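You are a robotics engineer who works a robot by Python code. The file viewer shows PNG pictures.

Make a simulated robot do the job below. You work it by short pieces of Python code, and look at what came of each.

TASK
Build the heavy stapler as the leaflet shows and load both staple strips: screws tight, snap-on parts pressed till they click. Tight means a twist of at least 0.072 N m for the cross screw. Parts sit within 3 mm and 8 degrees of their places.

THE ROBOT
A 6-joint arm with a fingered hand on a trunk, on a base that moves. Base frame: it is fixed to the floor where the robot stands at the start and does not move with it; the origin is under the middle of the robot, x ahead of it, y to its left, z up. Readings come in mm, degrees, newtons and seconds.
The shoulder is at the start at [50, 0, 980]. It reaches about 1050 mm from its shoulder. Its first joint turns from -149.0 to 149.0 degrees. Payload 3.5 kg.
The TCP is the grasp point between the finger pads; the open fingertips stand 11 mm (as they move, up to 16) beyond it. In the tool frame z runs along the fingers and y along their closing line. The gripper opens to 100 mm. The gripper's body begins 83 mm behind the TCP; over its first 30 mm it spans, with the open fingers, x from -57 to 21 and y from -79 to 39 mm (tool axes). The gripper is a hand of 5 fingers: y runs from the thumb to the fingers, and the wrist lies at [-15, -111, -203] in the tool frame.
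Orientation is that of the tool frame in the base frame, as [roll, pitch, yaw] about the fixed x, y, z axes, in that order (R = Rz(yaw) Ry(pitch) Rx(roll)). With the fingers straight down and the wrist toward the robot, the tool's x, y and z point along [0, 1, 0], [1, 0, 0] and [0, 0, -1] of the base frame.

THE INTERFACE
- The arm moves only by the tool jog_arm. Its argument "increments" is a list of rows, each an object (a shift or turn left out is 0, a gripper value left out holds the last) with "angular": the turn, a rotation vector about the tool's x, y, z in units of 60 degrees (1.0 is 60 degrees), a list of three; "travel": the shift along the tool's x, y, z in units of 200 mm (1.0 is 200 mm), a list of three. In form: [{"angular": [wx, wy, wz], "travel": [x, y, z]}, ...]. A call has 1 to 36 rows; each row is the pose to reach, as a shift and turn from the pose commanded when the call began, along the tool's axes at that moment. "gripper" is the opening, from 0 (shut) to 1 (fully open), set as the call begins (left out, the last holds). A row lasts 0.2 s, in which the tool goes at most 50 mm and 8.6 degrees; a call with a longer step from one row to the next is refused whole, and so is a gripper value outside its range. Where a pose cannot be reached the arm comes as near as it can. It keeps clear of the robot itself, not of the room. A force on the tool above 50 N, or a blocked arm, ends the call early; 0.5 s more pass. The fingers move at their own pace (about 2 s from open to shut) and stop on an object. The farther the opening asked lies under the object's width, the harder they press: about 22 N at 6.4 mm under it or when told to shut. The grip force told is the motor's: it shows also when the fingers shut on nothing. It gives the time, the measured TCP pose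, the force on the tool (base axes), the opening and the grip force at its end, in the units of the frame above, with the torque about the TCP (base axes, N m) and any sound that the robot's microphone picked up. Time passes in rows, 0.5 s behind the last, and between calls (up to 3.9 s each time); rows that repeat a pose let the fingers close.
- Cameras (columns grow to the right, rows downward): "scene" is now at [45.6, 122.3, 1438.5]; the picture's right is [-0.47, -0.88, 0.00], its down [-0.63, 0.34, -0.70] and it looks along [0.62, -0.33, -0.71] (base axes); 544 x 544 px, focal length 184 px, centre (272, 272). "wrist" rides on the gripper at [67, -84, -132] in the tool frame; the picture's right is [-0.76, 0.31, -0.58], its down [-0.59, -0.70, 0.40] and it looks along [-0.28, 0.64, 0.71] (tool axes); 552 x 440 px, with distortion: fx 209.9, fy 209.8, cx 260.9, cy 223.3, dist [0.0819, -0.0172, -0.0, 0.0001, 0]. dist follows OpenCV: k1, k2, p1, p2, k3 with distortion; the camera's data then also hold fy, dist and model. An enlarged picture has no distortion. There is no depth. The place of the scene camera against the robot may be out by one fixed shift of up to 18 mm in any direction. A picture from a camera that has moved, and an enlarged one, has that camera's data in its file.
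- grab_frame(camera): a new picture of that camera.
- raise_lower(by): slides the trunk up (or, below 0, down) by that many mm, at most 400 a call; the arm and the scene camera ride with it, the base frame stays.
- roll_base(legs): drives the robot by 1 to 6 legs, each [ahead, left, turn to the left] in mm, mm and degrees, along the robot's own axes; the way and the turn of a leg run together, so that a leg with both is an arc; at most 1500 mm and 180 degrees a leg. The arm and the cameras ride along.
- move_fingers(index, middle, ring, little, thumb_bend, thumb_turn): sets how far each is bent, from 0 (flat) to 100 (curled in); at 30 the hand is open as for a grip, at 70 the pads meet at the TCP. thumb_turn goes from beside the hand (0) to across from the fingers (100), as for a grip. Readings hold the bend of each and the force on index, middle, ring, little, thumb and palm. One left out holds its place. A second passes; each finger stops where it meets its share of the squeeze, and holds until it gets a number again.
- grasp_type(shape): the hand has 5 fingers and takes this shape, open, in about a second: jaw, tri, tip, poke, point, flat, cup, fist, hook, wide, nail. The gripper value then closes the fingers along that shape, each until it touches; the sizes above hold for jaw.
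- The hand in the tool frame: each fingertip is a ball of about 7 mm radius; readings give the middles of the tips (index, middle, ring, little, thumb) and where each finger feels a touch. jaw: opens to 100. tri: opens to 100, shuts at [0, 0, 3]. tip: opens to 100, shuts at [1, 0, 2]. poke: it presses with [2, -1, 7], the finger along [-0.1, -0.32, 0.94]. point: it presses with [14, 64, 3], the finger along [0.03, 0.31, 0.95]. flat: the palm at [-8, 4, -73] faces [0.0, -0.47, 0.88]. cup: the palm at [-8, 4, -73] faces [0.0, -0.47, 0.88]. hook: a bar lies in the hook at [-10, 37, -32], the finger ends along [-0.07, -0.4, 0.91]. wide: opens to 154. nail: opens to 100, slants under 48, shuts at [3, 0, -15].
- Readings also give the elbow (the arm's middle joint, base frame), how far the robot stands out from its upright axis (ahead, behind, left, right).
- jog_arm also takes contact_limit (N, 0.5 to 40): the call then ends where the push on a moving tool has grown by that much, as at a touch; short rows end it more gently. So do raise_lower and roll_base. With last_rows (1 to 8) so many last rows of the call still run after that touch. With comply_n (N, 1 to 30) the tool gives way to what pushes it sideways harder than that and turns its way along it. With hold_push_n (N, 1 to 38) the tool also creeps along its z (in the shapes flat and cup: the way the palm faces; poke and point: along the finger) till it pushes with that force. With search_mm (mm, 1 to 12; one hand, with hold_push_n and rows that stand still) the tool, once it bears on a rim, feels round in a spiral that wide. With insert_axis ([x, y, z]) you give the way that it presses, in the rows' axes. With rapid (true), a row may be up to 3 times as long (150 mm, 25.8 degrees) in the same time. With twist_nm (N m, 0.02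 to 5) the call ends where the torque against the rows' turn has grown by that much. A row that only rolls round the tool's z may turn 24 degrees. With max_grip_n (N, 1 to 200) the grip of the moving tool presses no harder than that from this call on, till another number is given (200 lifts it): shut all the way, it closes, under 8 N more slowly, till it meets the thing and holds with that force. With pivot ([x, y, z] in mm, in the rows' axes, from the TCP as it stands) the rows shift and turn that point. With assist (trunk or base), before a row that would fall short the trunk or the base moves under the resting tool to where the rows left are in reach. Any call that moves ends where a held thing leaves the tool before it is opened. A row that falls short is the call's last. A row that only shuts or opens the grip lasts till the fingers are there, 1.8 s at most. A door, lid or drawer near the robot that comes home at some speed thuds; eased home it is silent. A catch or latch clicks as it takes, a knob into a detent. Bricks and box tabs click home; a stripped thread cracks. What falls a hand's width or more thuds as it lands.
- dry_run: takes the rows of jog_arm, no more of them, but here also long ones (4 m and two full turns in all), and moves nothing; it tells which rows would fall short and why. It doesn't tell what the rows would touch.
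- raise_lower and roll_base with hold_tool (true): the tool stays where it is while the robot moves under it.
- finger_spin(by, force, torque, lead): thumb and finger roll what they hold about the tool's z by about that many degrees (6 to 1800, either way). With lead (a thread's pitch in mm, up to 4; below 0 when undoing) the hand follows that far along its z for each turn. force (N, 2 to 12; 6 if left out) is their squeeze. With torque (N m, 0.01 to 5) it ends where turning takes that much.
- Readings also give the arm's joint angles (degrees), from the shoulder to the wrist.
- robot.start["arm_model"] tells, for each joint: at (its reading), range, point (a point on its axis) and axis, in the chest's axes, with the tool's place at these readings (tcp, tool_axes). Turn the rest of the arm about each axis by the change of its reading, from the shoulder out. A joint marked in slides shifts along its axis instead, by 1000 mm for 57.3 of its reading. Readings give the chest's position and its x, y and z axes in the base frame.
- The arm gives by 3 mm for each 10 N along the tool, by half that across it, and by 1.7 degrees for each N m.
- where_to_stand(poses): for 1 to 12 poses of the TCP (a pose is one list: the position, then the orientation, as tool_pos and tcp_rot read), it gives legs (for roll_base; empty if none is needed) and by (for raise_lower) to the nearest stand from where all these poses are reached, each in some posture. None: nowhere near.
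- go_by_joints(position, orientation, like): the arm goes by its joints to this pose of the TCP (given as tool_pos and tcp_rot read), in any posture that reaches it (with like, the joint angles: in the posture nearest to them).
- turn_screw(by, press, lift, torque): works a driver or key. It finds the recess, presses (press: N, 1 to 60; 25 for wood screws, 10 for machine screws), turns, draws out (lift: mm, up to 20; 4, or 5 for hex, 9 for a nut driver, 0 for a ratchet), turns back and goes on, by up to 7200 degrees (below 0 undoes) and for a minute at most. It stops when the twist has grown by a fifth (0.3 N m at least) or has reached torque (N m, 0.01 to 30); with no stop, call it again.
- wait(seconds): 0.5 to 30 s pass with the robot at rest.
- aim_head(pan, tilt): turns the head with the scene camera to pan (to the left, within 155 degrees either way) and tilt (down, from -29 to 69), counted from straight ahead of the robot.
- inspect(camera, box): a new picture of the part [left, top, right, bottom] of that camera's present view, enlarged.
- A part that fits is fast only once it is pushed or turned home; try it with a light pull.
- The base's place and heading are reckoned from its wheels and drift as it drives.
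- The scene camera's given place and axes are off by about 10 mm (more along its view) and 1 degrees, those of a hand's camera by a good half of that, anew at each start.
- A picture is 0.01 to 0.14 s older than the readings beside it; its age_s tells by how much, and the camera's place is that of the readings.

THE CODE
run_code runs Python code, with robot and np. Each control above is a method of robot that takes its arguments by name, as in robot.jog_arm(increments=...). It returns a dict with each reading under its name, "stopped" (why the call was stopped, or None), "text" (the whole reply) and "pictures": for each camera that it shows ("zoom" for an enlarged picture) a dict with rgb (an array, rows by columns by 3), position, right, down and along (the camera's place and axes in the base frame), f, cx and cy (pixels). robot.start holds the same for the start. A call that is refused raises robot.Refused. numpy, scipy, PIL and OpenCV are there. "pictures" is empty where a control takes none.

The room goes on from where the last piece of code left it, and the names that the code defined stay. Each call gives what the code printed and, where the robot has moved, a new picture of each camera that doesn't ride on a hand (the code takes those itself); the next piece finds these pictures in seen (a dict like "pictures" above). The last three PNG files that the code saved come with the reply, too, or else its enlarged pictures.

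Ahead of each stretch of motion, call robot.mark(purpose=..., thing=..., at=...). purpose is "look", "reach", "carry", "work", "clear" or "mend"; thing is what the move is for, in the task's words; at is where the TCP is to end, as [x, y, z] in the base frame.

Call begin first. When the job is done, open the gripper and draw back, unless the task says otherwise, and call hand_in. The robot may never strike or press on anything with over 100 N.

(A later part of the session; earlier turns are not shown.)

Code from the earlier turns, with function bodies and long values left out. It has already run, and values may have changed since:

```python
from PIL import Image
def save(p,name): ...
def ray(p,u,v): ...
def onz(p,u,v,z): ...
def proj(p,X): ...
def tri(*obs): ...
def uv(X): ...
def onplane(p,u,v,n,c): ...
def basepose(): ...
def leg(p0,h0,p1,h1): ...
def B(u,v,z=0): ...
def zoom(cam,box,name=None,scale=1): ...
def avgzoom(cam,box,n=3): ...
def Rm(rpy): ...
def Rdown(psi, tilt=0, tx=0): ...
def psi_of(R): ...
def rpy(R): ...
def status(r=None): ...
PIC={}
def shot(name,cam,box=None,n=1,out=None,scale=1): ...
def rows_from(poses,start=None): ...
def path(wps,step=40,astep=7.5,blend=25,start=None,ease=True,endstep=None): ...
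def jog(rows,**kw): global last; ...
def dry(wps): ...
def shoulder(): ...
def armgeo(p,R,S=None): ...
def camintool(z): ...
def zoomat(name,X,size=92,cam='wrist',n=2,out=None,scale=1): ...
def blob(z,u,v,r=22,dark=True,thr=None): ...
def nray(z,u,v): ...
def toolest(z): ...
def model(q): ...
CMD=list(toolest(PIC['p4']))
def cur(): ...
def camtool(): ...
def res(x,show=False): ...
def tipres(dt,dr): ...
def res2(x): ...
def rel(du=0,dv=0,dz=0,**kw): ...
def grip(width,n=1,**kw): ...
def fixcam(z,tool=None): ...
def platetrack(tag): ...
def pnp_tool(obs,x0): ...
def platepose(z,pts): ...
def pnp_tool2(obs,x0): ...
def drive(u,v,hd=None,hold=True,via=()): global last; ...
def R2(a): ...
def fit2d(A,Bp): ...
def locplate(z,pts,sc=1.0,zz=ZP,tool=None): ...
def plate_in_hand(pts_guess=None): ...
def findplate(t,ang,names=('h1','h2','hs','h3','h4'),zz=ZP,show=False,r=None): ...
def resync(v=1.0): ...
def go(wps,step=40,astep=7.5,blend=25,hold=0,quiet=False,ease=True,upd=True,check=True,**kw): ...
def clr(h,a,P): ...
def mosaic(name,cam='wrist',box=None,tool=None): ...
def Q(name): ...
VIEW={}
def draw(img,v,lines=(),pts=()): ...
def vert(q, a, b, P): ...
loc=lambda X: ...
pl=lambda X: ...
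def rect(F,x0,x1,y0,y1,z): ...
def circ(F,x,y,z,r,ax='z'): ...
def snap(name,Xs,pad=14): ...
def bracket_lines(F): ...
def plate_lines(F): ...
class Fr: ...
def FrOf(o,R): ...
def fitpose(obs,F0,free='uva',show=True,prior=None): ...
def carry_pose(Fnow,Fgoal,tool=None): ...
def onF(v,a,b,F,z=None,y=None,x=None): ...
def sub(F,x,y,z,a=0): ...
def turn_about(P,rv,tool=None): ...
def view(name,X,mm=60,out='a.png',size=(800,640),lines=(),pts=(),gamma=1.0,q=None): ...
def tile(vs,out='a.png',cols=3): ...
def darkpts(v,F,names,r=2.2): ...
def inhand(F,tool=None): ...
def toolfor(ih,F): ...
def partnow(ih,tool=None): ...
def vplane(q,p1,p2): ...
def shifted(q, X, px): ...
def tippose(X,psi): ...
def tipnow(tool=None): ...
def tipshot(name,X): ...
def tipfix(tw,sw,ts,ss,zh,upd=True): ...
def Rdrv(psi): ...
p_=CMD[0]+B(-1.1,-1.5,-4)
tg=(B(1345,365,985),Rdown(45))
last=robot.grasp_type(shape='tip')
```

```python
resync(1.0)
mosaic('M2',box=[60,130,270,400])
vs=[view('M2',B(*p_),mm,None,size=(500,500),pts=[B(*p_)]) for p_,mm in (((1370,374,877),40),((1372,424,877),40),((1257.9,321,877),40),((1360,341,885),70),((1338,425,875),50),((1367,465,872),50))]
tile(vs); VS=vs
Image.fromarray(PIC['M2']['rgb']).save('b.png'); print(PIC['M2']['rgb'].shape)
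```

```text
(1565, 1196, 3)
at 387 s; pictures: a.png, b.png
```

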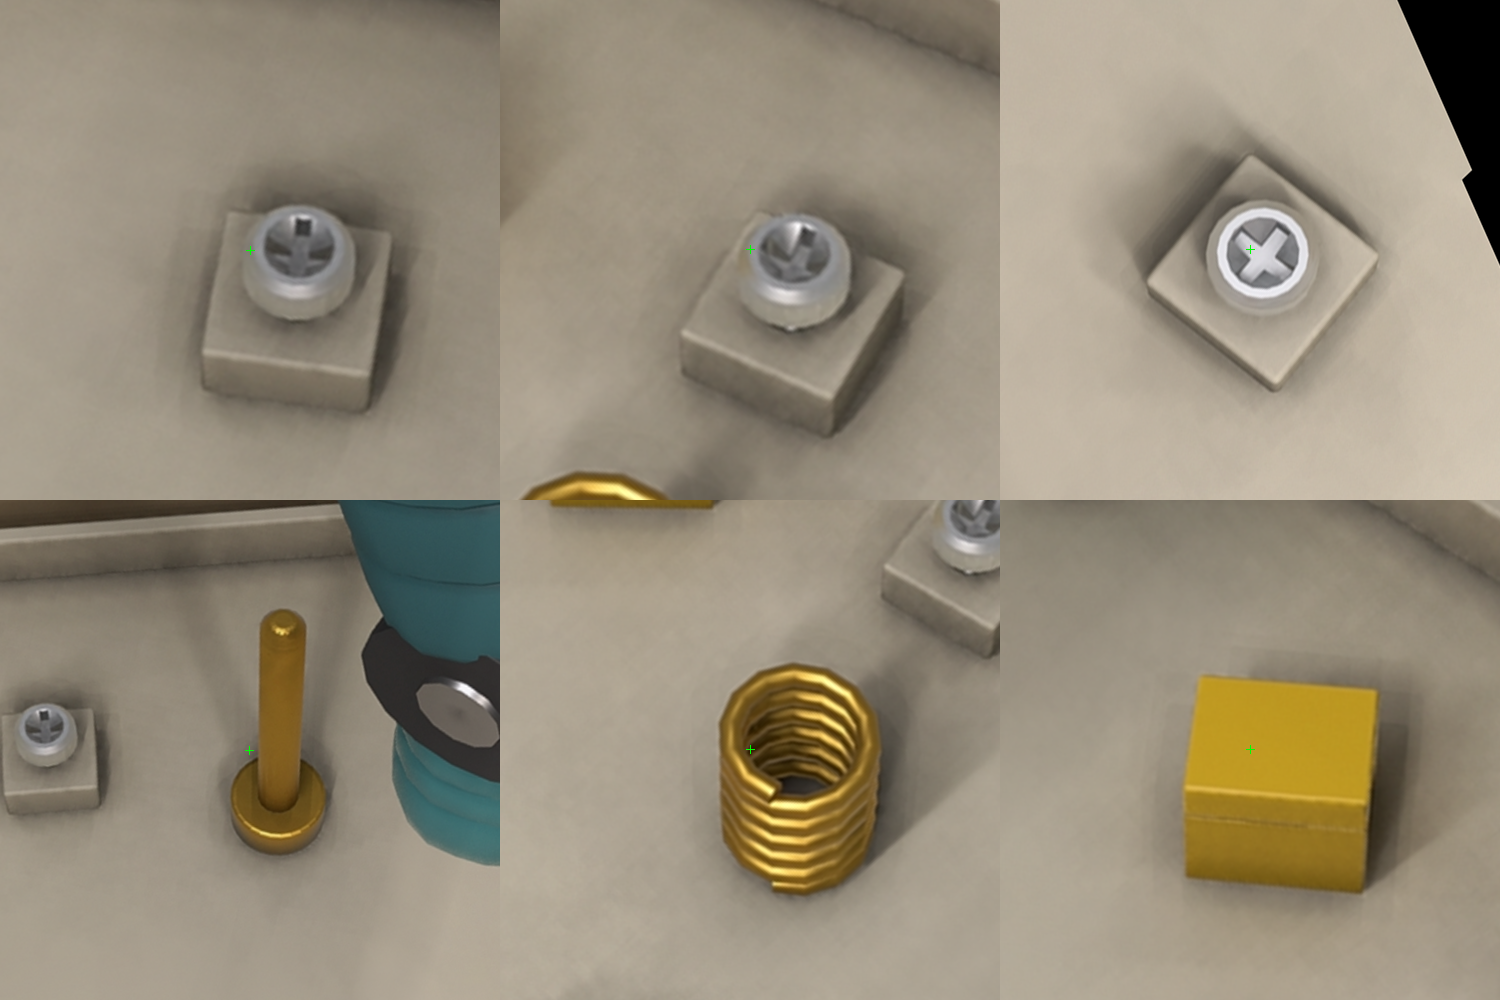

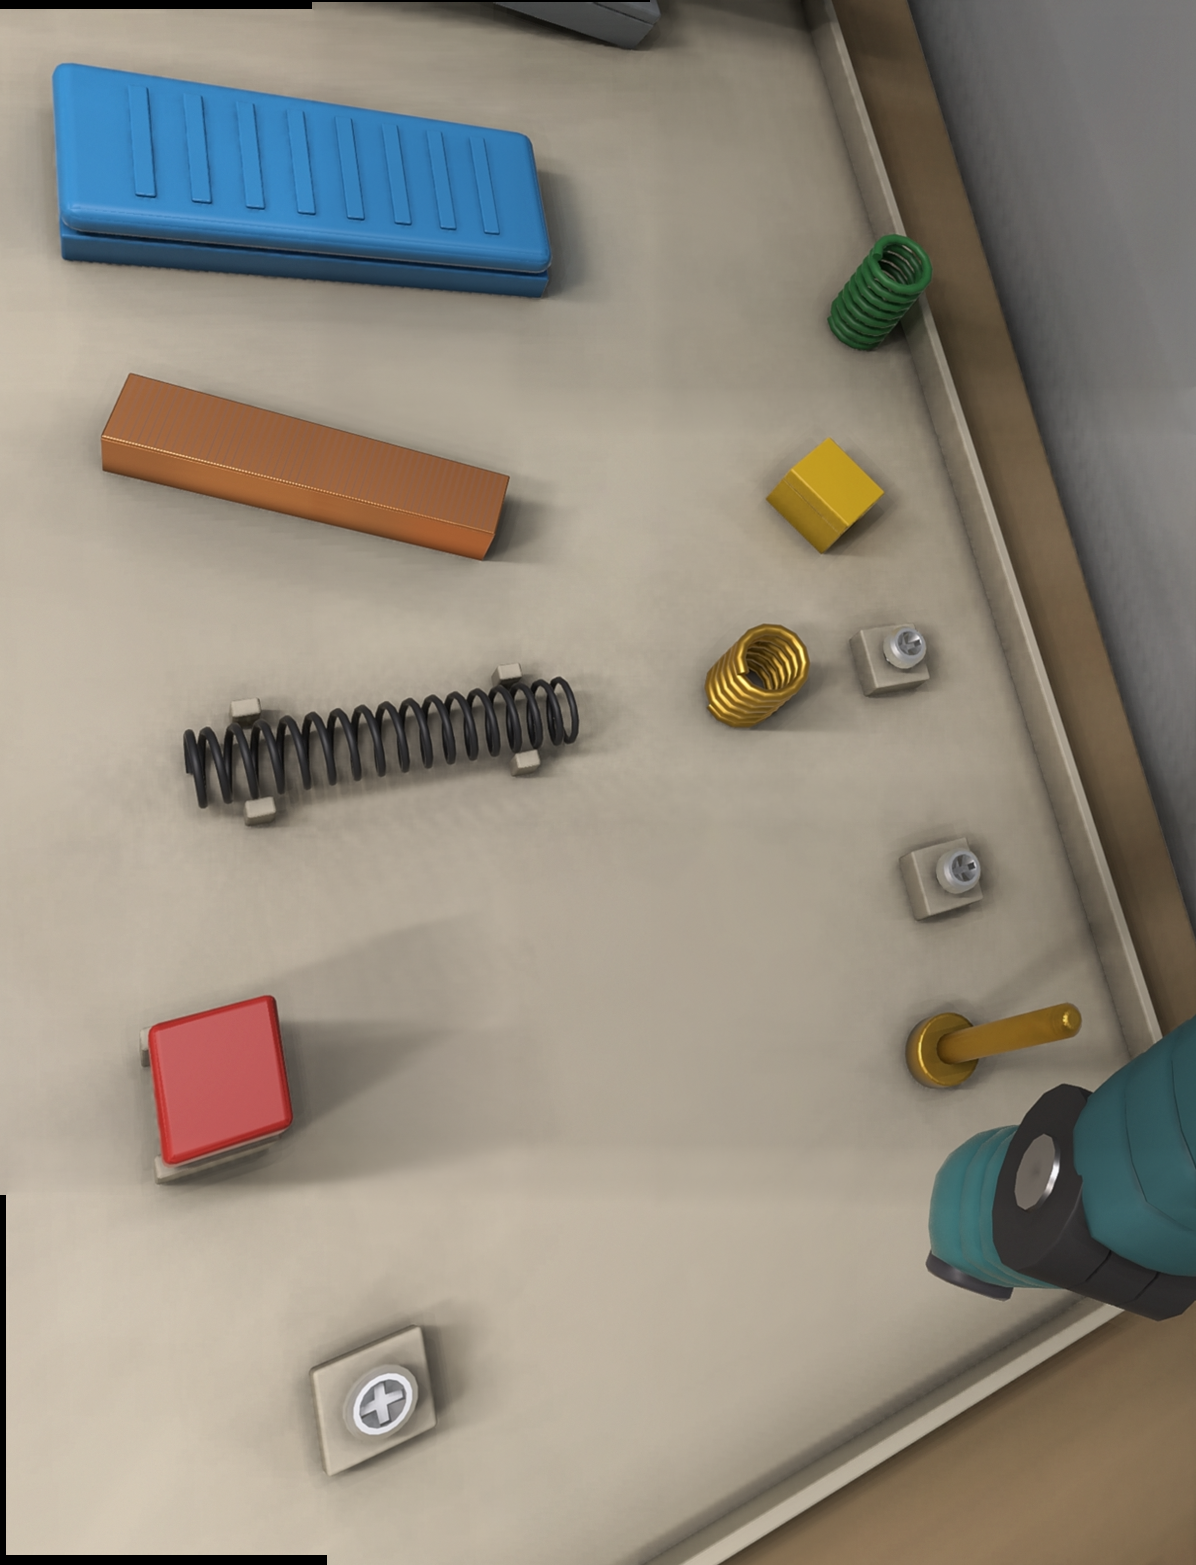

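```python
v=VS[0]
b1=onz(v,204,386,865); b2=onz(v,367,409,865); zt1=vert(v,203,349,b1); zt2=vert(v,370,371,b2); print(uv(b1),uv(b2),zt1,zt2)
zt=(zt1[0]+zt2[0])/2
cs=[onz(v,*p_,zt) for p_ in ((203,349),(370,371),(391,234),(229,211))]; c3=np.mean(cs,0); print('holder3',uv(c3),np.linalg.norm(cs[0]-cs[1]),np.linalg.norm(cs[1]-cs[2]),vert(v,299,250,c3))
v=VS[1]
cs=[onz(v,*p_,zt) for p_ in ((182,333),(333,396),(404,271),(260,213))]; c4=np.mean(cs,0); print('holder4',uv(c4),vert(v,296,254,c4))
v=VS[2]
cs=[onz(v,*p_,zt) for p_ in ((148,284),(276,386),(378,256),(251,156))]; c2=np.mean(cs,0); print('holder2',uv(c2),vert(v,263,253,c2))
v=VS[3]; pb=onz(v,279,313,865); print('pin',uv(pb),vert(v,283,123,pb),vert(v,279,297,pb))
v=VS[4]; sb=onz(v,299,327,865); print('bspring',uv(sb),vert(v,299,235,sb))
v=VS[5]; a1=onz(v,186,375,865); a2=onz(v,364,390,865); print('pusher',uv(a1),uv(a2),vert(v,186,288,a1),vert(v,366,302,a2))
zt_=vert(v,186,288,a1)[0]; print([uv(onz(v,*p_,zt_)) for p_ in ((186,288),(366,302),(379,188),(200,176))])
for nm,pp in (('s3',(0,299,250)),('s4',(1,296,254)),('s2',(2,263,253))): print(nm,uv(onz(VS[pp[0]],pp[1],pp[2],879)))
```

```text
[1363.53  376.79  865.  ] [1363.53  363.27  865.  ] (np.float64(871.368826955725), np.float64(0.007298223957940076)) (np.float64(871.5984915082993), np.float64(0.047579941694160376))
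holder3 [1370.03  370.03  871.48] 13.559023540693175 12.888051859281376 (np.float64(878.0322823634588), np.float64(0.017669374869953007))
holder4 [1372.36  420.1   871.48] (np.float64(878.6623342354899), np.float64(0.023316656716192038))
holder2 [1256.59  320.9   871.48] (np.float64(880.0302771875862), np.float64(0.056973096636950306))
pin [1359.91  336.66  865.  ] (np.float64(917.3409918472553), np.float64(0.20389458258319448)) (np.float64(870.1753973470356), np.float64(0.069644706125755))
bspring [1337.87  418.79  865.  ] (np.float64(884.9237257826098), np.float64(0.31586506823215893))
pusher [1354.97  463.23  865.  ] [1365.02  448.51  865.  ] (np.float64(880.158304788655), np.float64(0.2621269331783466)) (np.float64(880.3674922849739), np.float64(0.28268934788683225))
[array([1355.14,  463.04,  880.16]), array([1364.97,  448.82,  880.16]), array([1376.4 ,  456.37,  880.16]), array([1366.21,  470.77,  880.16])]
s3 [1369.47  369.98  879.  ]
s4 [1372.17  419.99  879.  ]
s2 [1256.74  320.8   879.  ]
at 387 s; pictures: none, as the robot has not moved
```

```python
SC={'s1':B(1115.8,368.8,878.5),'s2':B(1256.7,320.8,878.5),'s3':B(1369.8,370.0,878.5),'s4':B(1372.3,420.0,878.5)}
R0_=Rdown(0); tg=(SC['s2']+[0,0,18],R0_); print(armgeo(*tg))
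robot.mark(purpose='reach',thing='cross screw (s2)',at=[float(a) for a in SC['s2']+[0,0,2]])
go([(SC['s2']+B(12,0,70),Rdown(5)),tg],step=25,blend=25,gripper=0.20,hold=1)
print(last['fingertips'],last['grip_width'])
def tips(tool=None):
    p,R=tool or CMD; return [p+R@np.array(t_) for t_ in last['fingertips']]
def ball(c,r,v):
    al=c-v['position']; al/=np.linalg.norm(al); a=np.cross(al,[0,0,1.]); a/=np.linalg.norm(a); b=np.cross(al,a)
    return [c+r*(a*np.cos(t_)+b*np.sin(t_)) for t_ in np.linspace(0,2*np.pi,41)]
def fview(name,X,mm=70,out='a.png',lines=(),pts=(),size=(900,800),gamma=1.0,fing=(0,4)):
    q=Q(name); T_=tips(PIC[name]['tool'])
    return view(name,X,mm,out,size=size,lines=list(lines)+[(ball(T_[i],7.4,q),(255,255,0)) for i in fing],pts=pts,gamma=gamma)
snap('s2a',[SC['s2'],tips()[0],tips()[4]],pad=25)
fview('s2a',SC['s2']+[0,0,8],70,pts=[SC['s2']]);
```

```text
{'W': array([1145.7,  305.8, 1099.5]), 'L': 682, 'elev': -9, 'bend': 61}
t 389.9 uv [1258.14  322.93  898.  ] psi 0.1 zaxis [  0.4  -0.3 -57.3] F [ 0.6  -0.93  0.4 ] T [-20.  10.   0.] w 25.4 gf 0.1 ff [0.1, 0.1, 0.1, 0.1, 0.1, 0.0] J [-9.1, 80.7, 0.0, 11.7, -34.0, -61.4, 65.2] stop None {}
   cmd [1257.39  321.98  897.53] meas-cmd [1.15 1.98 1.73] [-0.24 -0.39  0.  ]
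[[1.6, 17.0, 2.3], [-8.4, -12.4, -31.6], [-24.1, -16.4, -40.5], [-32.9, -16.3, -48.8], [0.5, -17.4, 3.3]] 25.4
at 390 s; pictures: scene, a.png
```

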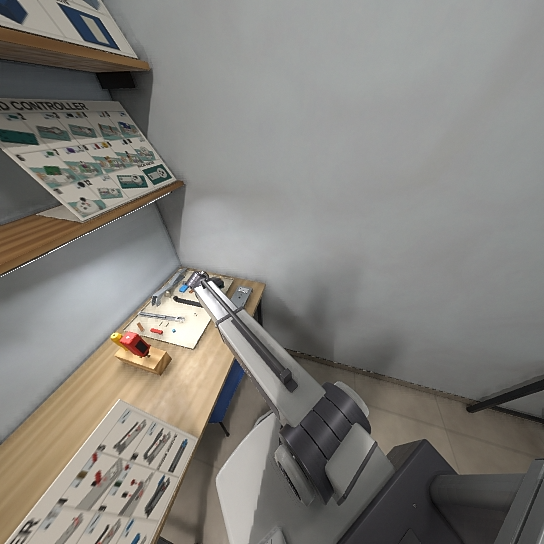

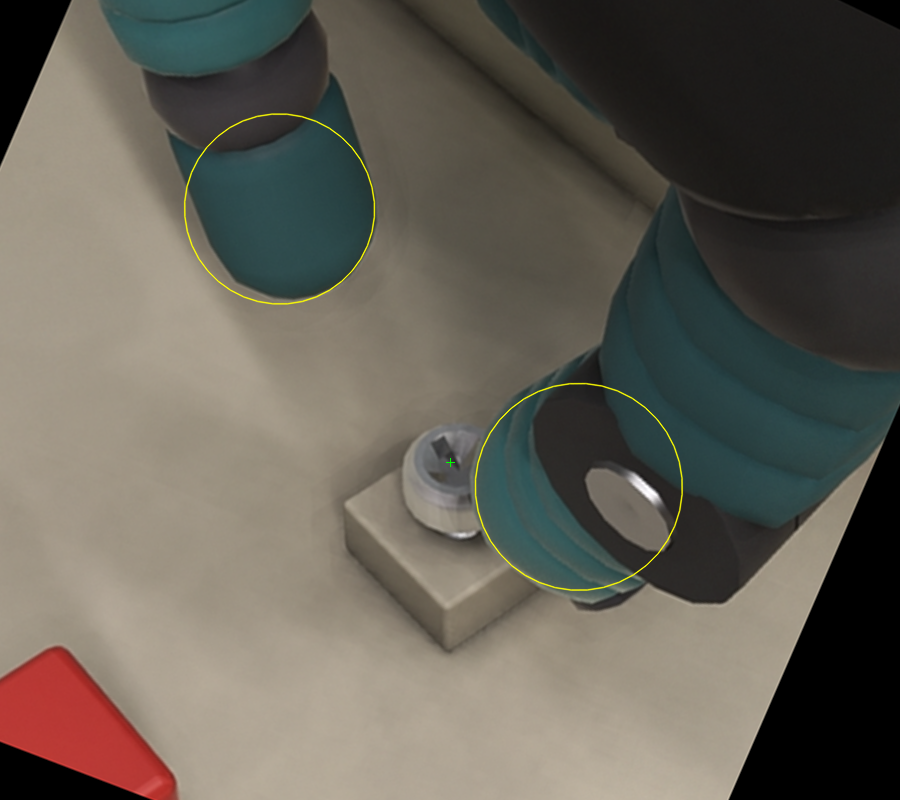

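```python
SC['s2']=onz(VIEW['a'],453,459,878.5); print(uv(SC['s2']))
PIN_=np.array([1.0,0,2.8])
def pinch_pose(X,R,dz=-1.2): return X+[0,0,dz]-R@PIN_,R
go([pinch_pose(SC['s2'],R0_)],step=10,contact_limit=3,gripper=0.16)
grip(0,n=5,max_grip_n=6); status(); print(last['fingertips'],last['touch'])
snap('s2b',[SC['s2']],pad=30); fview('s2b',SC['s2'],50,pts=[SC['s2']]);
```

```text
[1256.78  320.42  878.5 ]
t 391.1 uv [1256.76  320.46  879.7 ] psi 0.1 zaxis [ -0.1   0.1 -57.3] F [ 0.54 -0.21  0.4 ] T [-14.   2.  30.] w 16.9 gf 0.0 ff [0.1, 0.0, 0.1, 0.0, 0.1, 0.0] J [-8.8, 79.3, 0.0, 11.7, -33.7, -60.0, 65.6] stop None {}
   cmd [1256.73  319.77  880.21] meas-cmd [-0.15  0.91  0.28] [0.12 0.13 0.06]
t 393.0 uv [1256.68  320.4   879.8 ] psi 0.1 zaxis [ -0.1   0.1 -57.3] F [-0.8  -0.11  0.4 ] T [ 22.   4. -10.] w 8.9 gf 5.9 ff [4.1, 0.1, 0.0, 0.0, 4.3, 0.0] J [-8.8, 79.3, 0.0, 11.7, -33.7, -60.0, 65.6] stop None {}
[[0.8, 8.9, 1.9], [-9.1, -15.2, -38.8], [-24.3, -17.8, -46.2], [-31.9, -16.5, -55.1], [0.5, -10.5, 1.6]] [[0.9, 5.4, 2.9], None, None, None, [-0.2, -3.6, 3.3]]
at 393 s; pictures: scene, a.png
```

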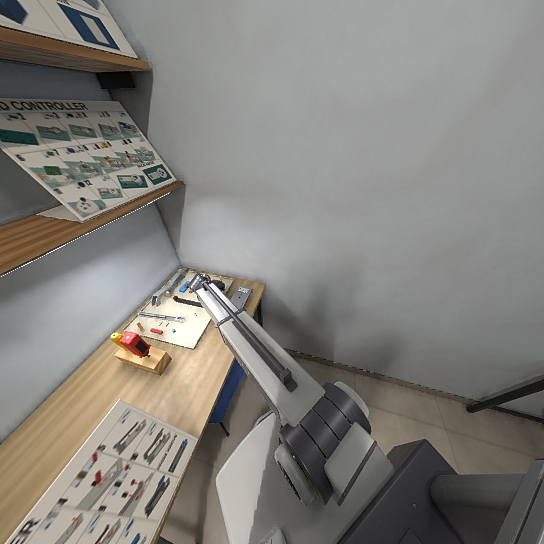

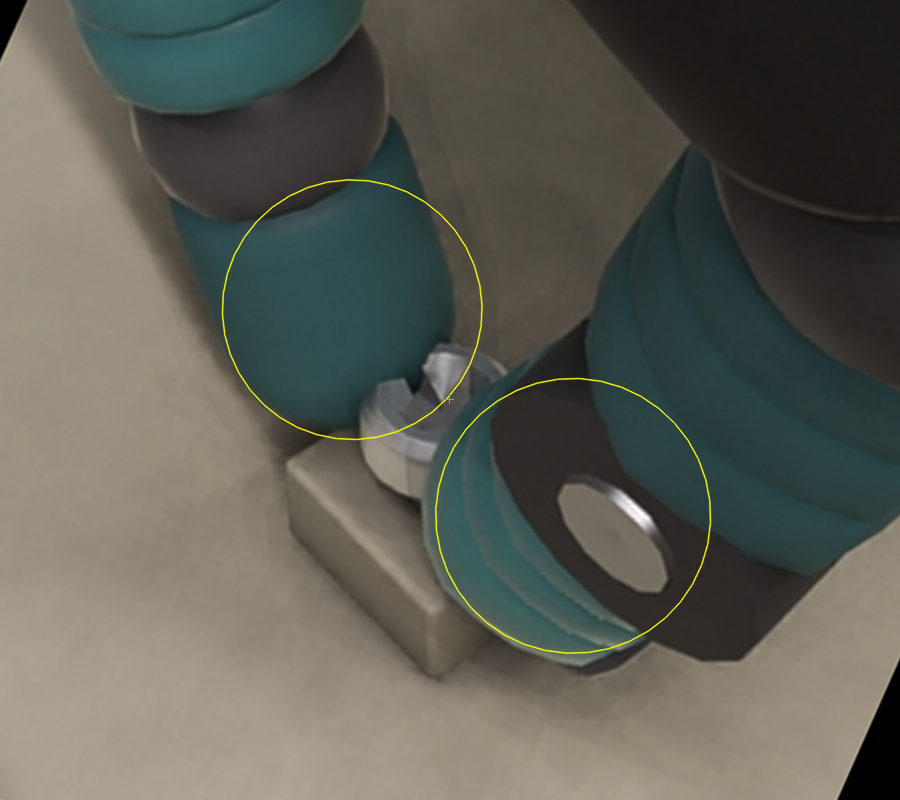

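```python
HA={'far':B(1338.3,207.3,881),'near':B(1336.6,165.3,881)}
SH=np.array([0.35,0.9,15.0])   # screw tip in tool
tg=(HA['far']+[0,0,7]-R0_@SH,R0_)
robot.mark(purpose='carry',thing='cross screw to the anvil hole',at=[float(a) for a in tg[0]+[0,0,-11]])
p_=CMD[0].copy()
go([(p_+[0,0,14],R0_)],step=8,quiet=True,ease=False)
go([(p_+[0,0,40],R0_),(tg[0]+[0,0,20],R0_),tg],step=25,blend=15)
print(last['touch'])
snap('s2c',[CMD[0],HA['far']],pad=25); fview('s2c',HA['far']+[0,0,8],50,pts=[HA['far'],CMD[0]+CMD[1]@SH]);
```

```text
t 396.6 uv [1336.37  207.43  901.  ] psi 0.3 zaxis [  0.4  -0.2 -57.3] F [ 0.75 -0.31  0.6 ] T [ -2. -14. -10.] w 8.9 gf 6.3 ff [4.4, 0.1, 0.0, 0.0, 4.5, 0.1] J [2.8, 80.6, 0.0, 9.8, -29.7, -55.0, 53.5] stop None {}
   cmd [1337.15  207.05  902.67] meas-cmd [-0.99  0.38 -1.31] [-0.19 -0.39  0.17]
[[-0.1, 5.1, 2.8], None, None, None, [0.4, -3.5, 3.3]]
at 397 s; pictures: scene, a.png
```

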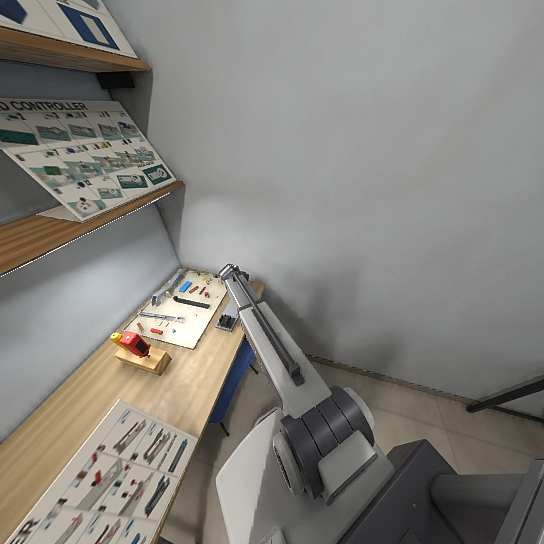

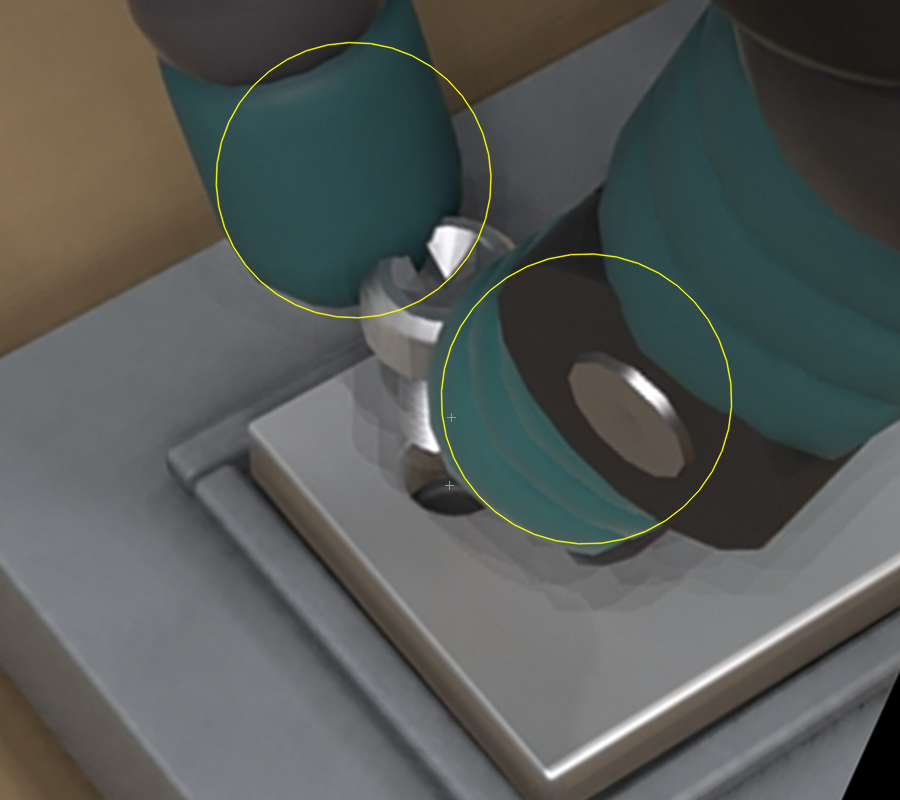

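```python
def ring(c,r,ax=np.array([0,0,1.])):
    a=np.cross(ax,[1,0.3,0.]); a/=np.linalg.norm(a); b=np.cross(ax,a); return [c+r*(a*np.cos(t_)+b*np.sin(t_)) for t_ in np.linspace(0,2*np.pi,41)]
def screw_lines(top,ax=np.array([0,0,1.]),L=13.5): return [ring(top,3.6,ax),ring(top-ax*1.0,4.45,ax),ring(top-ax*3.5,4.45,ax),ring(top-ax*L,2.2,ax)]
p,R=PIC['s2c']['tool']; top=p+R@np.array([0.9,0.6,1.7])
va=view('s2c',HA['far']+[0,0,10],26,None,size=(750,850),gamma=0.8)
vb=view('s2c',HA['far']+[0,0,10],26,None,size=(750,850),gamma=0.8,lines=screw_lines(top)+[(ring(HA['far'],2.7),(0,255,0))])
tile([va,vb],cols=2); VIEW['a']=va
```

```text
at 397 s; pictures: a.png
```

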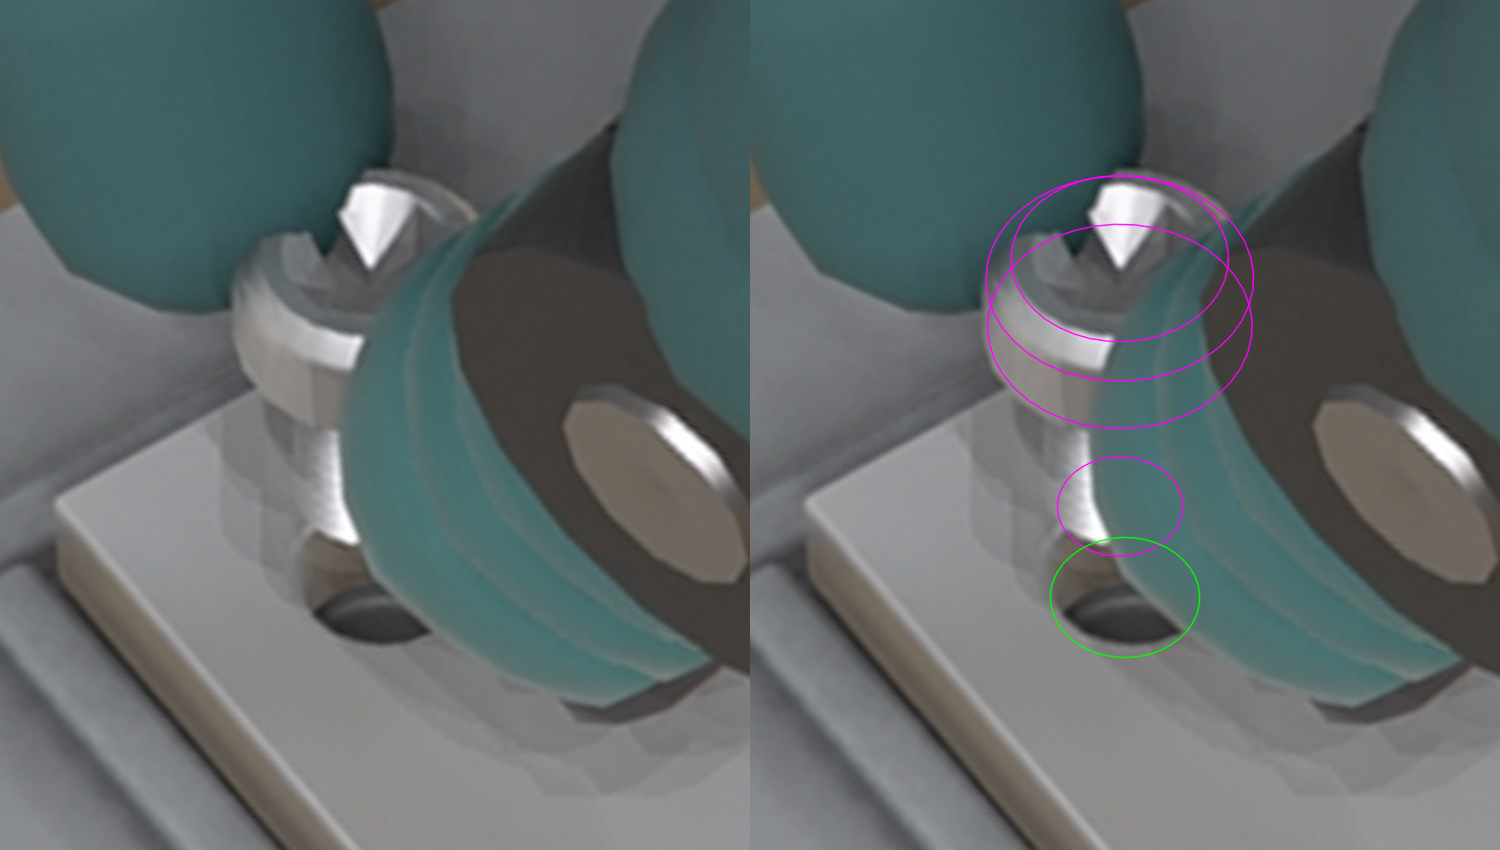

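```python
v=VIEW['a']; p,R=PIC['s2c']['tool']
top=onplane(v,366,255,R[:,2],p@R[:,2]+1.7); hole=onz(v,381,578,881); d_=hole-top; print(uv(hole),uv(top),R.T@(top-p)); d_[2]=0
HA['far']=hole
p_=CMD[0]+d_
go([(p_+[0,0,-3],CMD[1]),(p_+[0,0,-13],CMD[1])],step=2.5,blend=0,contact_limit=2)
print(last['touch'],last['fingertips'])
snap('s2d',[CMD[0],HA['far']],pad=12); view('s2d',HA['far']+[0,0,5],30,lines=[(ring(HA['far'],2.9),(0,255,0))],gamma=0.8);
```

```text
[1338.84  206.6   881.  ] [1337.91  207.98  900.97] [0.93 0.77 1.7 ]
t 398.4 uv [1338.16  205.28  893.6 ] psi 0.2 zaxis [  0.3  -0.2 -57.3] F [-0.42  0.05  0.3 ] T [ 48. -13.  10.] w 8.6 gf 5.9 ff [4.3, 0.1, 0.1, 0.1, 4.6, 0.0] J [2.9, 79.8, 0.0, 9.9, -29.9, -54.2, 53.8] stop stopped in row 6: the force on the tool changed by as much as was asked; the commanded pose now lies on the row's line, as far along as the tool got {}
   cmd [1337.75  205.45  893.19] meas-cmd [0. 0. 0.] [0. 0. 0.]
[[1.3, 4.4, 3.1], None, None, None, [1.8, -5.8, 4.4]] [[0.8, 8.9, 1.9], [-8.1, -15.0, -49.1], [-24.0, -18.9, -55.2], [-31.9, -16.6, -61.5], [0.5, -10.5, 1.6]]
at 398 s; pictures: scene, a.png
```

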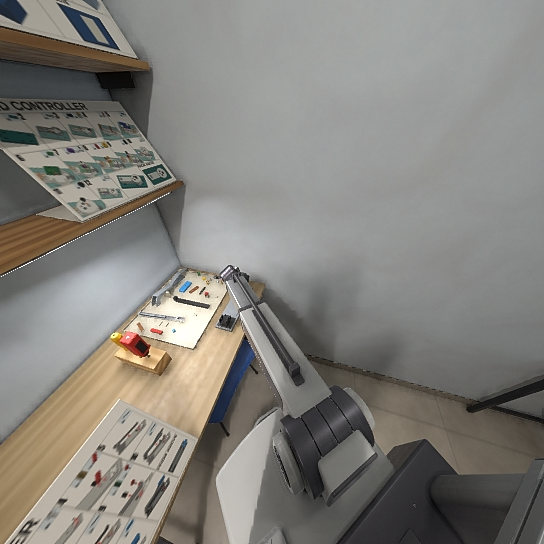

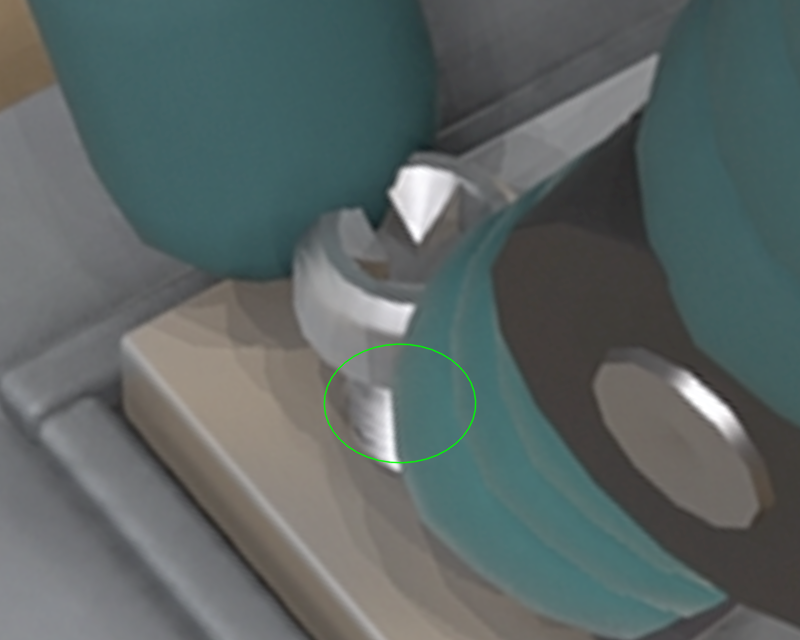

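```python
rel(dz=-3.0,step=0.75,ease=False,contact_limit=2)
print(last['touch'])
snap('s2e',[CMD[0],HA['far']],pad=12); view('s2e',HA['far']+[0,0,5],30,lines=[(ring(HA['far'],2.9),(0,255,0))],gamma=0.8);
```

```text
t 399.6 uv [1337.7   205.55  893.6 ] psi 0.2 zaxis [  0.3  -0.2 -57.3] F [-0.15  0.52  0.8 ] T [ 21.  54. -20.] w 8.6 gf 6.2 ff [4.1, 0.0, 0.1, 0.0, 4.9, 0.0] J [2.9, 79.8, 0.0, 9.9, -29.9, -54.3, 53.8] stop stopped in row 3: the force on the tool changed by as much as was asked; the commanded pose now lies on the row's line, as far along as the tool got {}
   cmd [1337.32  205.76  893.19] meas-cmd [0. 0. 0.] [0. 0. 0.]
[[0.9, 4.4, 3.6], None, None, None, [0.9, -5.1, 4.0]]
at 400 s; pictures: scene, a.png
```

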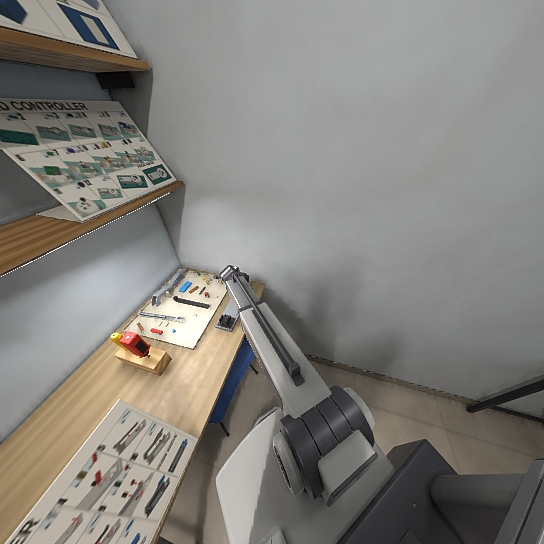

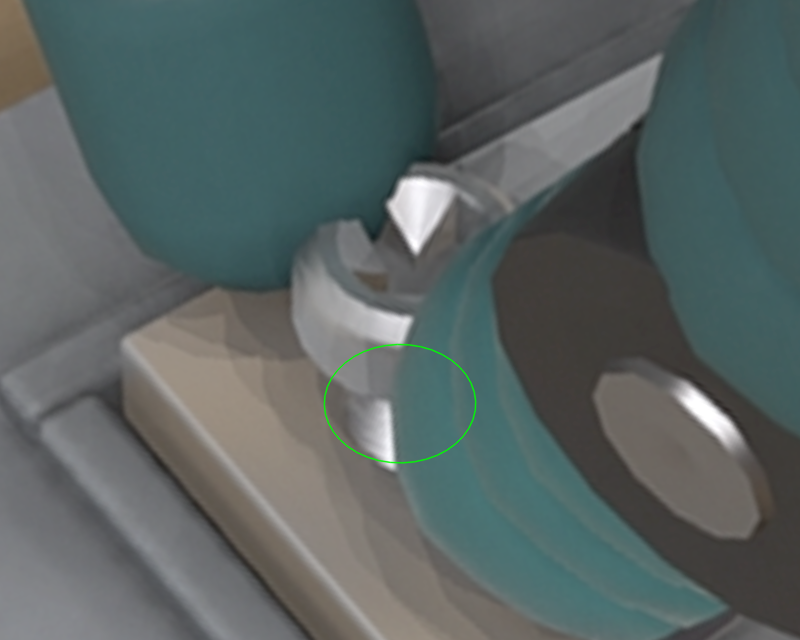

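```python
robot.mark(purpose='work',thing='start the cross screw in its thread',at=[float(a) for a in CMD[0]])
last=robot.finger_spin(by=360,force=5,lead=0.7); print(last['text']); resync(1.0)
snap('s2f',[CMD[0],HA['far']],pad=12); view('s2f',HA['far']+[0,0,5],30,lines=[(ring(HA['far'],2.9),(0,255,0))],gamma=0.8);
```

```text
time_s: 425.9
tool_pos: [1182.7, -657.3, 893.1]
tcp_rot: [179.7, 0.2, 52.3]
ft_force: [0.4, -0.5, 0.2]
wrist_torque: [-0.02, -0.03, -0.01]
grip_width: 22.7
gripper_force: 0.0
shape: tip
bend: [68.0, 95.0, 96.0, 99.0, 65.0, 100.0]
finger forces: [0.0, 0.0, 0.1, 0.0, 0.1, 0.0]
fingertips: [[4.9, 11.6, 1.6], [-9.4, -13.2, -38.3], [-24.5, -16.9, -45.1], [-33.4, -17.1, -54.6], [-4.6, -13.8, 2.7]]
joint angles: [2.8, 79.9, 0.0, 9.8, -30.0, -54.3, 53.9]
elbow: [986.4, -604.6, 1114.1]
trunk travel left (down, up): [-706.0, 4.0]
robot x, y, heading: [396.9, -649.5, 6.8]
stands out: [822.0, 316.0, 310.0, 317.0]
chest position: [394.2, -651.7, 1209.6]
chest axes: [[0.9929, 0.1191, 0.0004], [-0.1191, 0.9929, -0.0005], [-0.0005, 0.0005, 1.0]]
head pan, tilt: [-30.1, 42.0]
fingers rolled: 364.0
strokes: 13
at 426 s; pictures: scene, a.png
```

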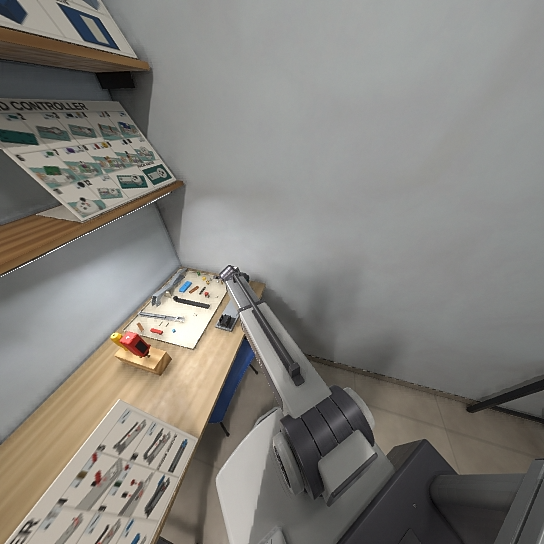

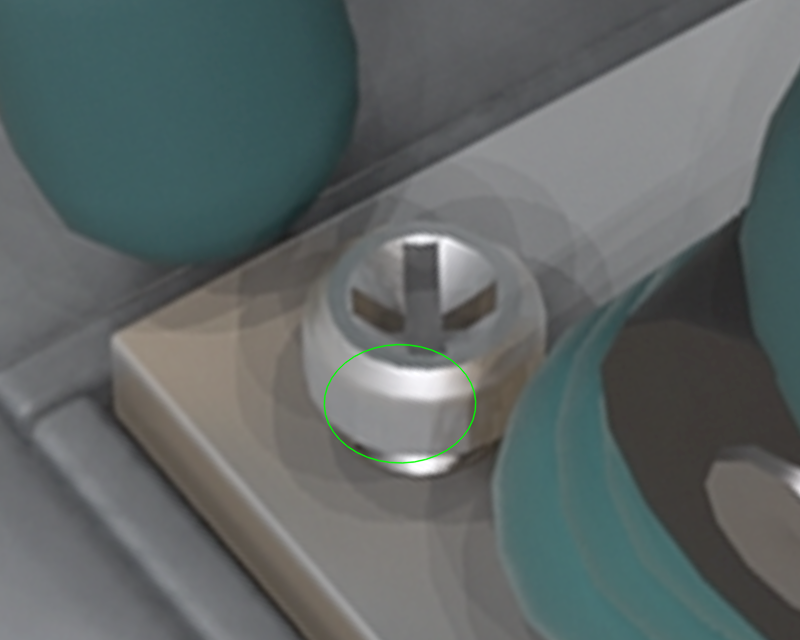

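```python
v=VIEW['a']; print('top of screw 1 over hole',vert(v,425,300,onz(v,415,420,881)))
b0=uv(basepose()[0]); print(b0); db=B(790-b0[0],-240-b0[1])
tg=(SC['s4']+[0,0,75]-db,R0_)
robot.mark(purpose='reach',thing='cross screw (s4)',at=[float(a) for a in SC['s4']+[0,0,2]])
go([(CMD[0]+[0,0,40],R0_),(B(1310,290,955),R0_),tg],step=35,blend=25,gripper=0.18)
drive(790,-240,hold=False)
go([(SC['s4']+[0,0,22],R0_)],step=25)
snap('s4a',[SC['s4'],tips()[0],tips()[4]],pad=20)
fview('s4a',SC['s4']+[0,0,8],70,lines=screw_lines(SC['s4']));
```

```text
top of screw 1 over hole (np.float64(888.1587468751047), np.float64(0.353404551499357))
[ 711.93 -269.32    0.  ]
t 429.0 uv [1295.64  391.2   953.1 ] psi 0.2 zaxis [ -0.3   0.1 -57.3] F [ 0.26 -0.18  0.4 ] T [ 12. -16.  20.] w 17.9 gf 0.0 ff [0.0, 0.1, 0.1, 0.0, 0.0, 0.0] J [-9.6, 86.0, 0.0, 15.8, -32.0, -66.0, 62.3] stop None {}
   cmd [1295.29  391.07  953.28] meas-cmd [ 1.76  0.65 -0.36] [0.17 0.3  0.12]
t 430.4 uv [1376.26  419.78  953.6 ] psi 0.1 zaxis [ -0.3   0.1 -57.3] F [0.5  0.01 1.1 ] T [-22.  -4.   0.] w 17.9 gf 0.1 ff [0.0, 0.0, 0.0, 0.1, 0.0, 0.0] J [-9.6, 86.0, 0.0, 15.8, -32.0, -66.0, 62.3] stop None {}
   base [ 793.81 -244.96] 44.9
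t 431.7 uv [1371.63  420.36  901.5 ] psi 0.1 zaxis [ -0.3   0.1 -57.3] F [-0.59  0.43  0.3 ] T [ -5. -42.  20.] w 17.9 gf 0.1 ff [0.0, 0.0, 0.0, 0.0, 0.0, 0.0] J [-9.8, 82.0, 0.0, 16.0, -33.1, -62.7, 64.9] stop None {}
   cmd [1371.92  420.27  901.27] meas-cmd [-0.64  0.45  1.3 ] [0.14 0.23 0.04]
at 432 s; pictures: scene, a.png
```

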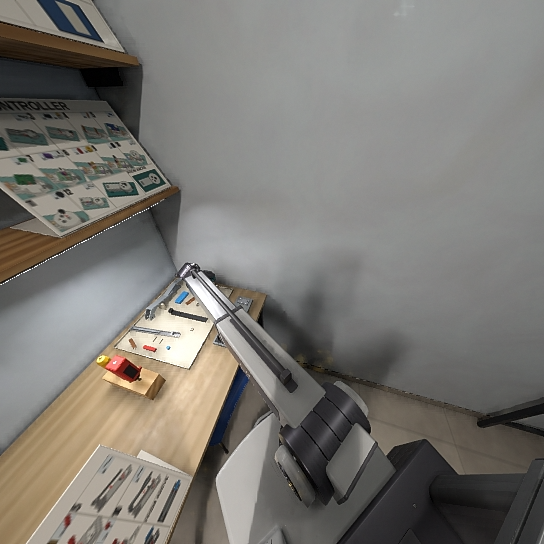

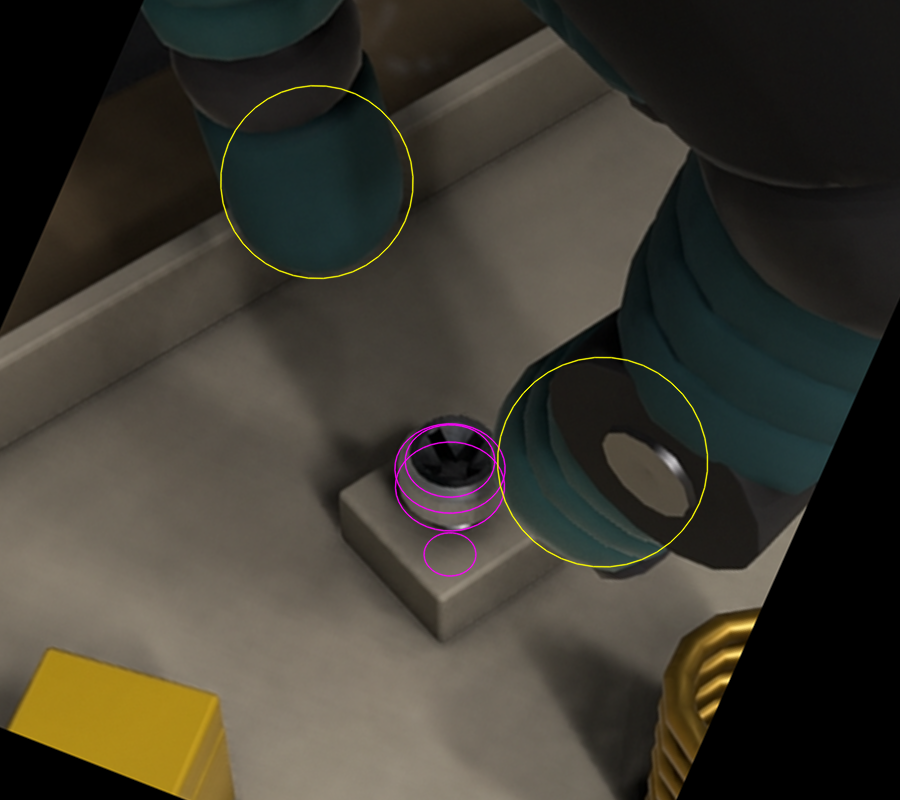

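```python
v=VIEW['a']; p,R=PIC['s4a']['tool']
def tl(a,b,x): return (R.T@(onplane(v,a,b,R[:,0],p@R[:,0]+x)-p)).round(1)
print(last['fingertips'])
for x_ in (0,4,8.5): print(x_,'disc',tl(645,473,x_),'link corner',tl(737,567,x_),'nail',tl(615,578,x_),'2nd seg low',tl(800,492,x_))
SC['s4']=onz(v,454,452,878.5); print(uv(SC['s4']))
mosaic('TH',box=[200,200,400,400]); Image.fromarray(PIC['TH']['rgb']).save('a.png')
```

```text
[[0.2, 16.3, 3.1], [-8.6, -11.7, -31.6], [-23.7, -16.9, -40.1], [-33.5, -16.5, -49.0], [0.0, -17.3, 3.7]]
0 disc [  0.  -21.5   0.4] link corner [  0.  -30.9   1. ] nail [  0.  -19.7  15.7] 2nd seg low [ -0.  -34.9 -12. ]
4 disc [  4.  -25.4  -7.2] link corner [  4.  -34.3  -6.7] nail [  4.  -23.6   7.3] 2nd seg low [  4.  -38.  -18.9]
8.5 disc [  8.5 -29.7 -15.7] link corner [  8.5 -38.  -15.2] nail [  8.5 -28.1  -2.3] 2nd seg low [  8.5 -41.5 -26.6]
[1372.77  419.22  878.5 ]
at 432 s; pictures: a.png
```

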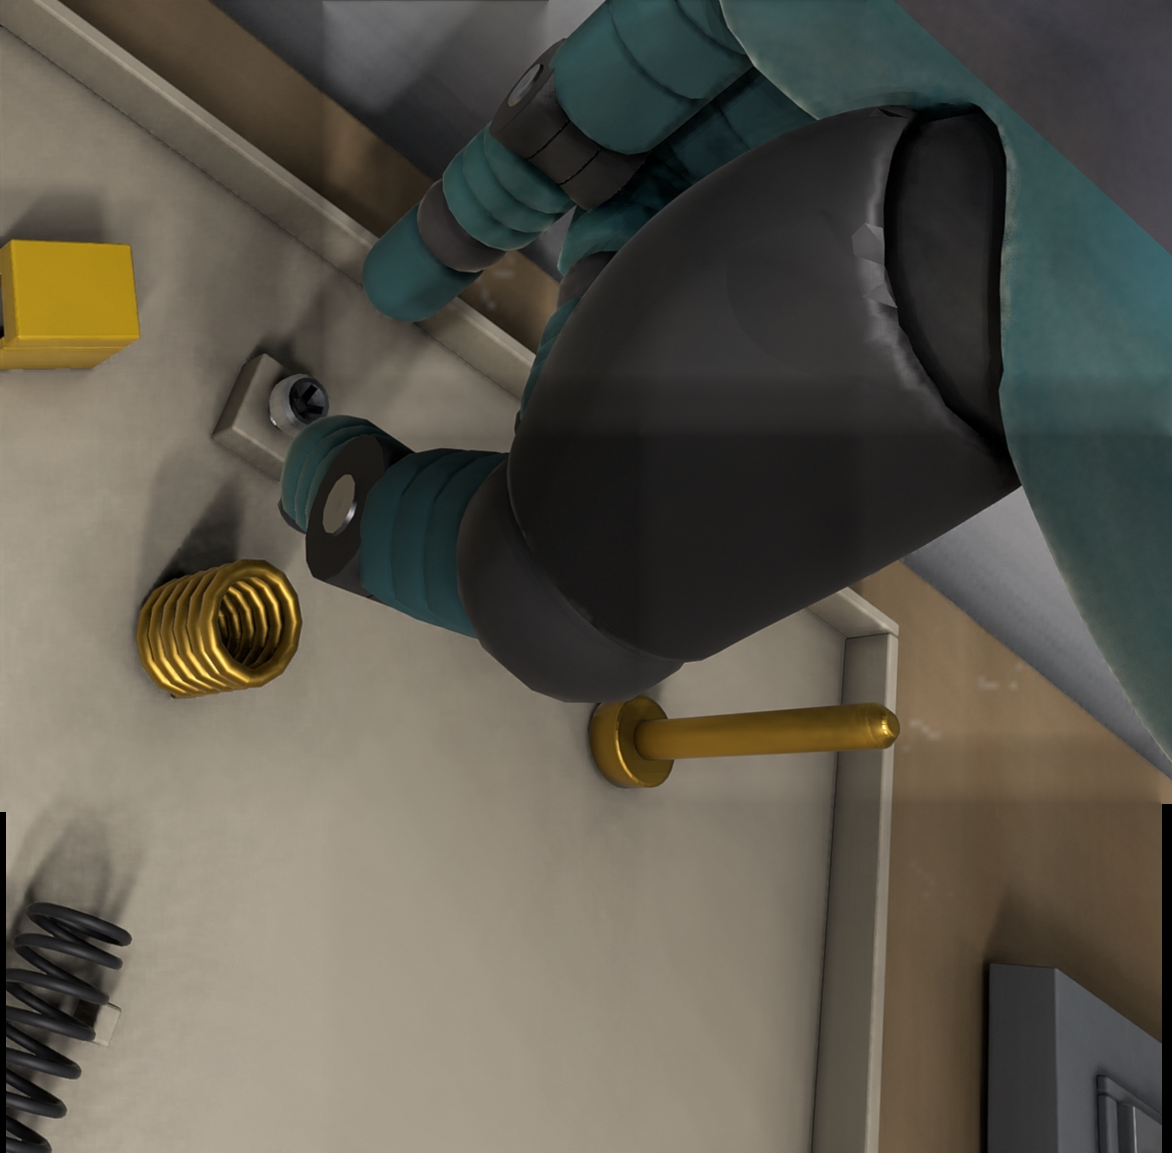

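```python
R90=Rdown(90); PIN_=np.array([0.9,0.6,2.9])
go([(SC['s4']+[0,0,20],R90)],step=25,gripper=0.16)
snap('s4b',[SC['s4'],tips()[0],tips()[4]],pad=15)
fview('s4b',SC['s4']+[0,0,6],50,lines=screw_lines(SC['s4']));
```

```text
t 434.7 uv [1372.33  420.28  898.7 ] psi 89.9 zaxis [  0.5  -0.2 -57.3] F [-0.56  0.07 -0.4 ] T [-18. -26. -10.] w 16.6 gf 0.1 ff [0.1, 0.1, 0.0, 0.0, 0.0, 0.1] J [2.1, 81.8, 0.0, 16.6, 30.9, -58.6, -58.4] stop None {}
   cmd [1372.9   419.24  898.44] meas-cmd [ 0.35  0.07 -0.15] [-0.15 -0.45 -0.07]
at 435 s; pictures: scene, a.png
```

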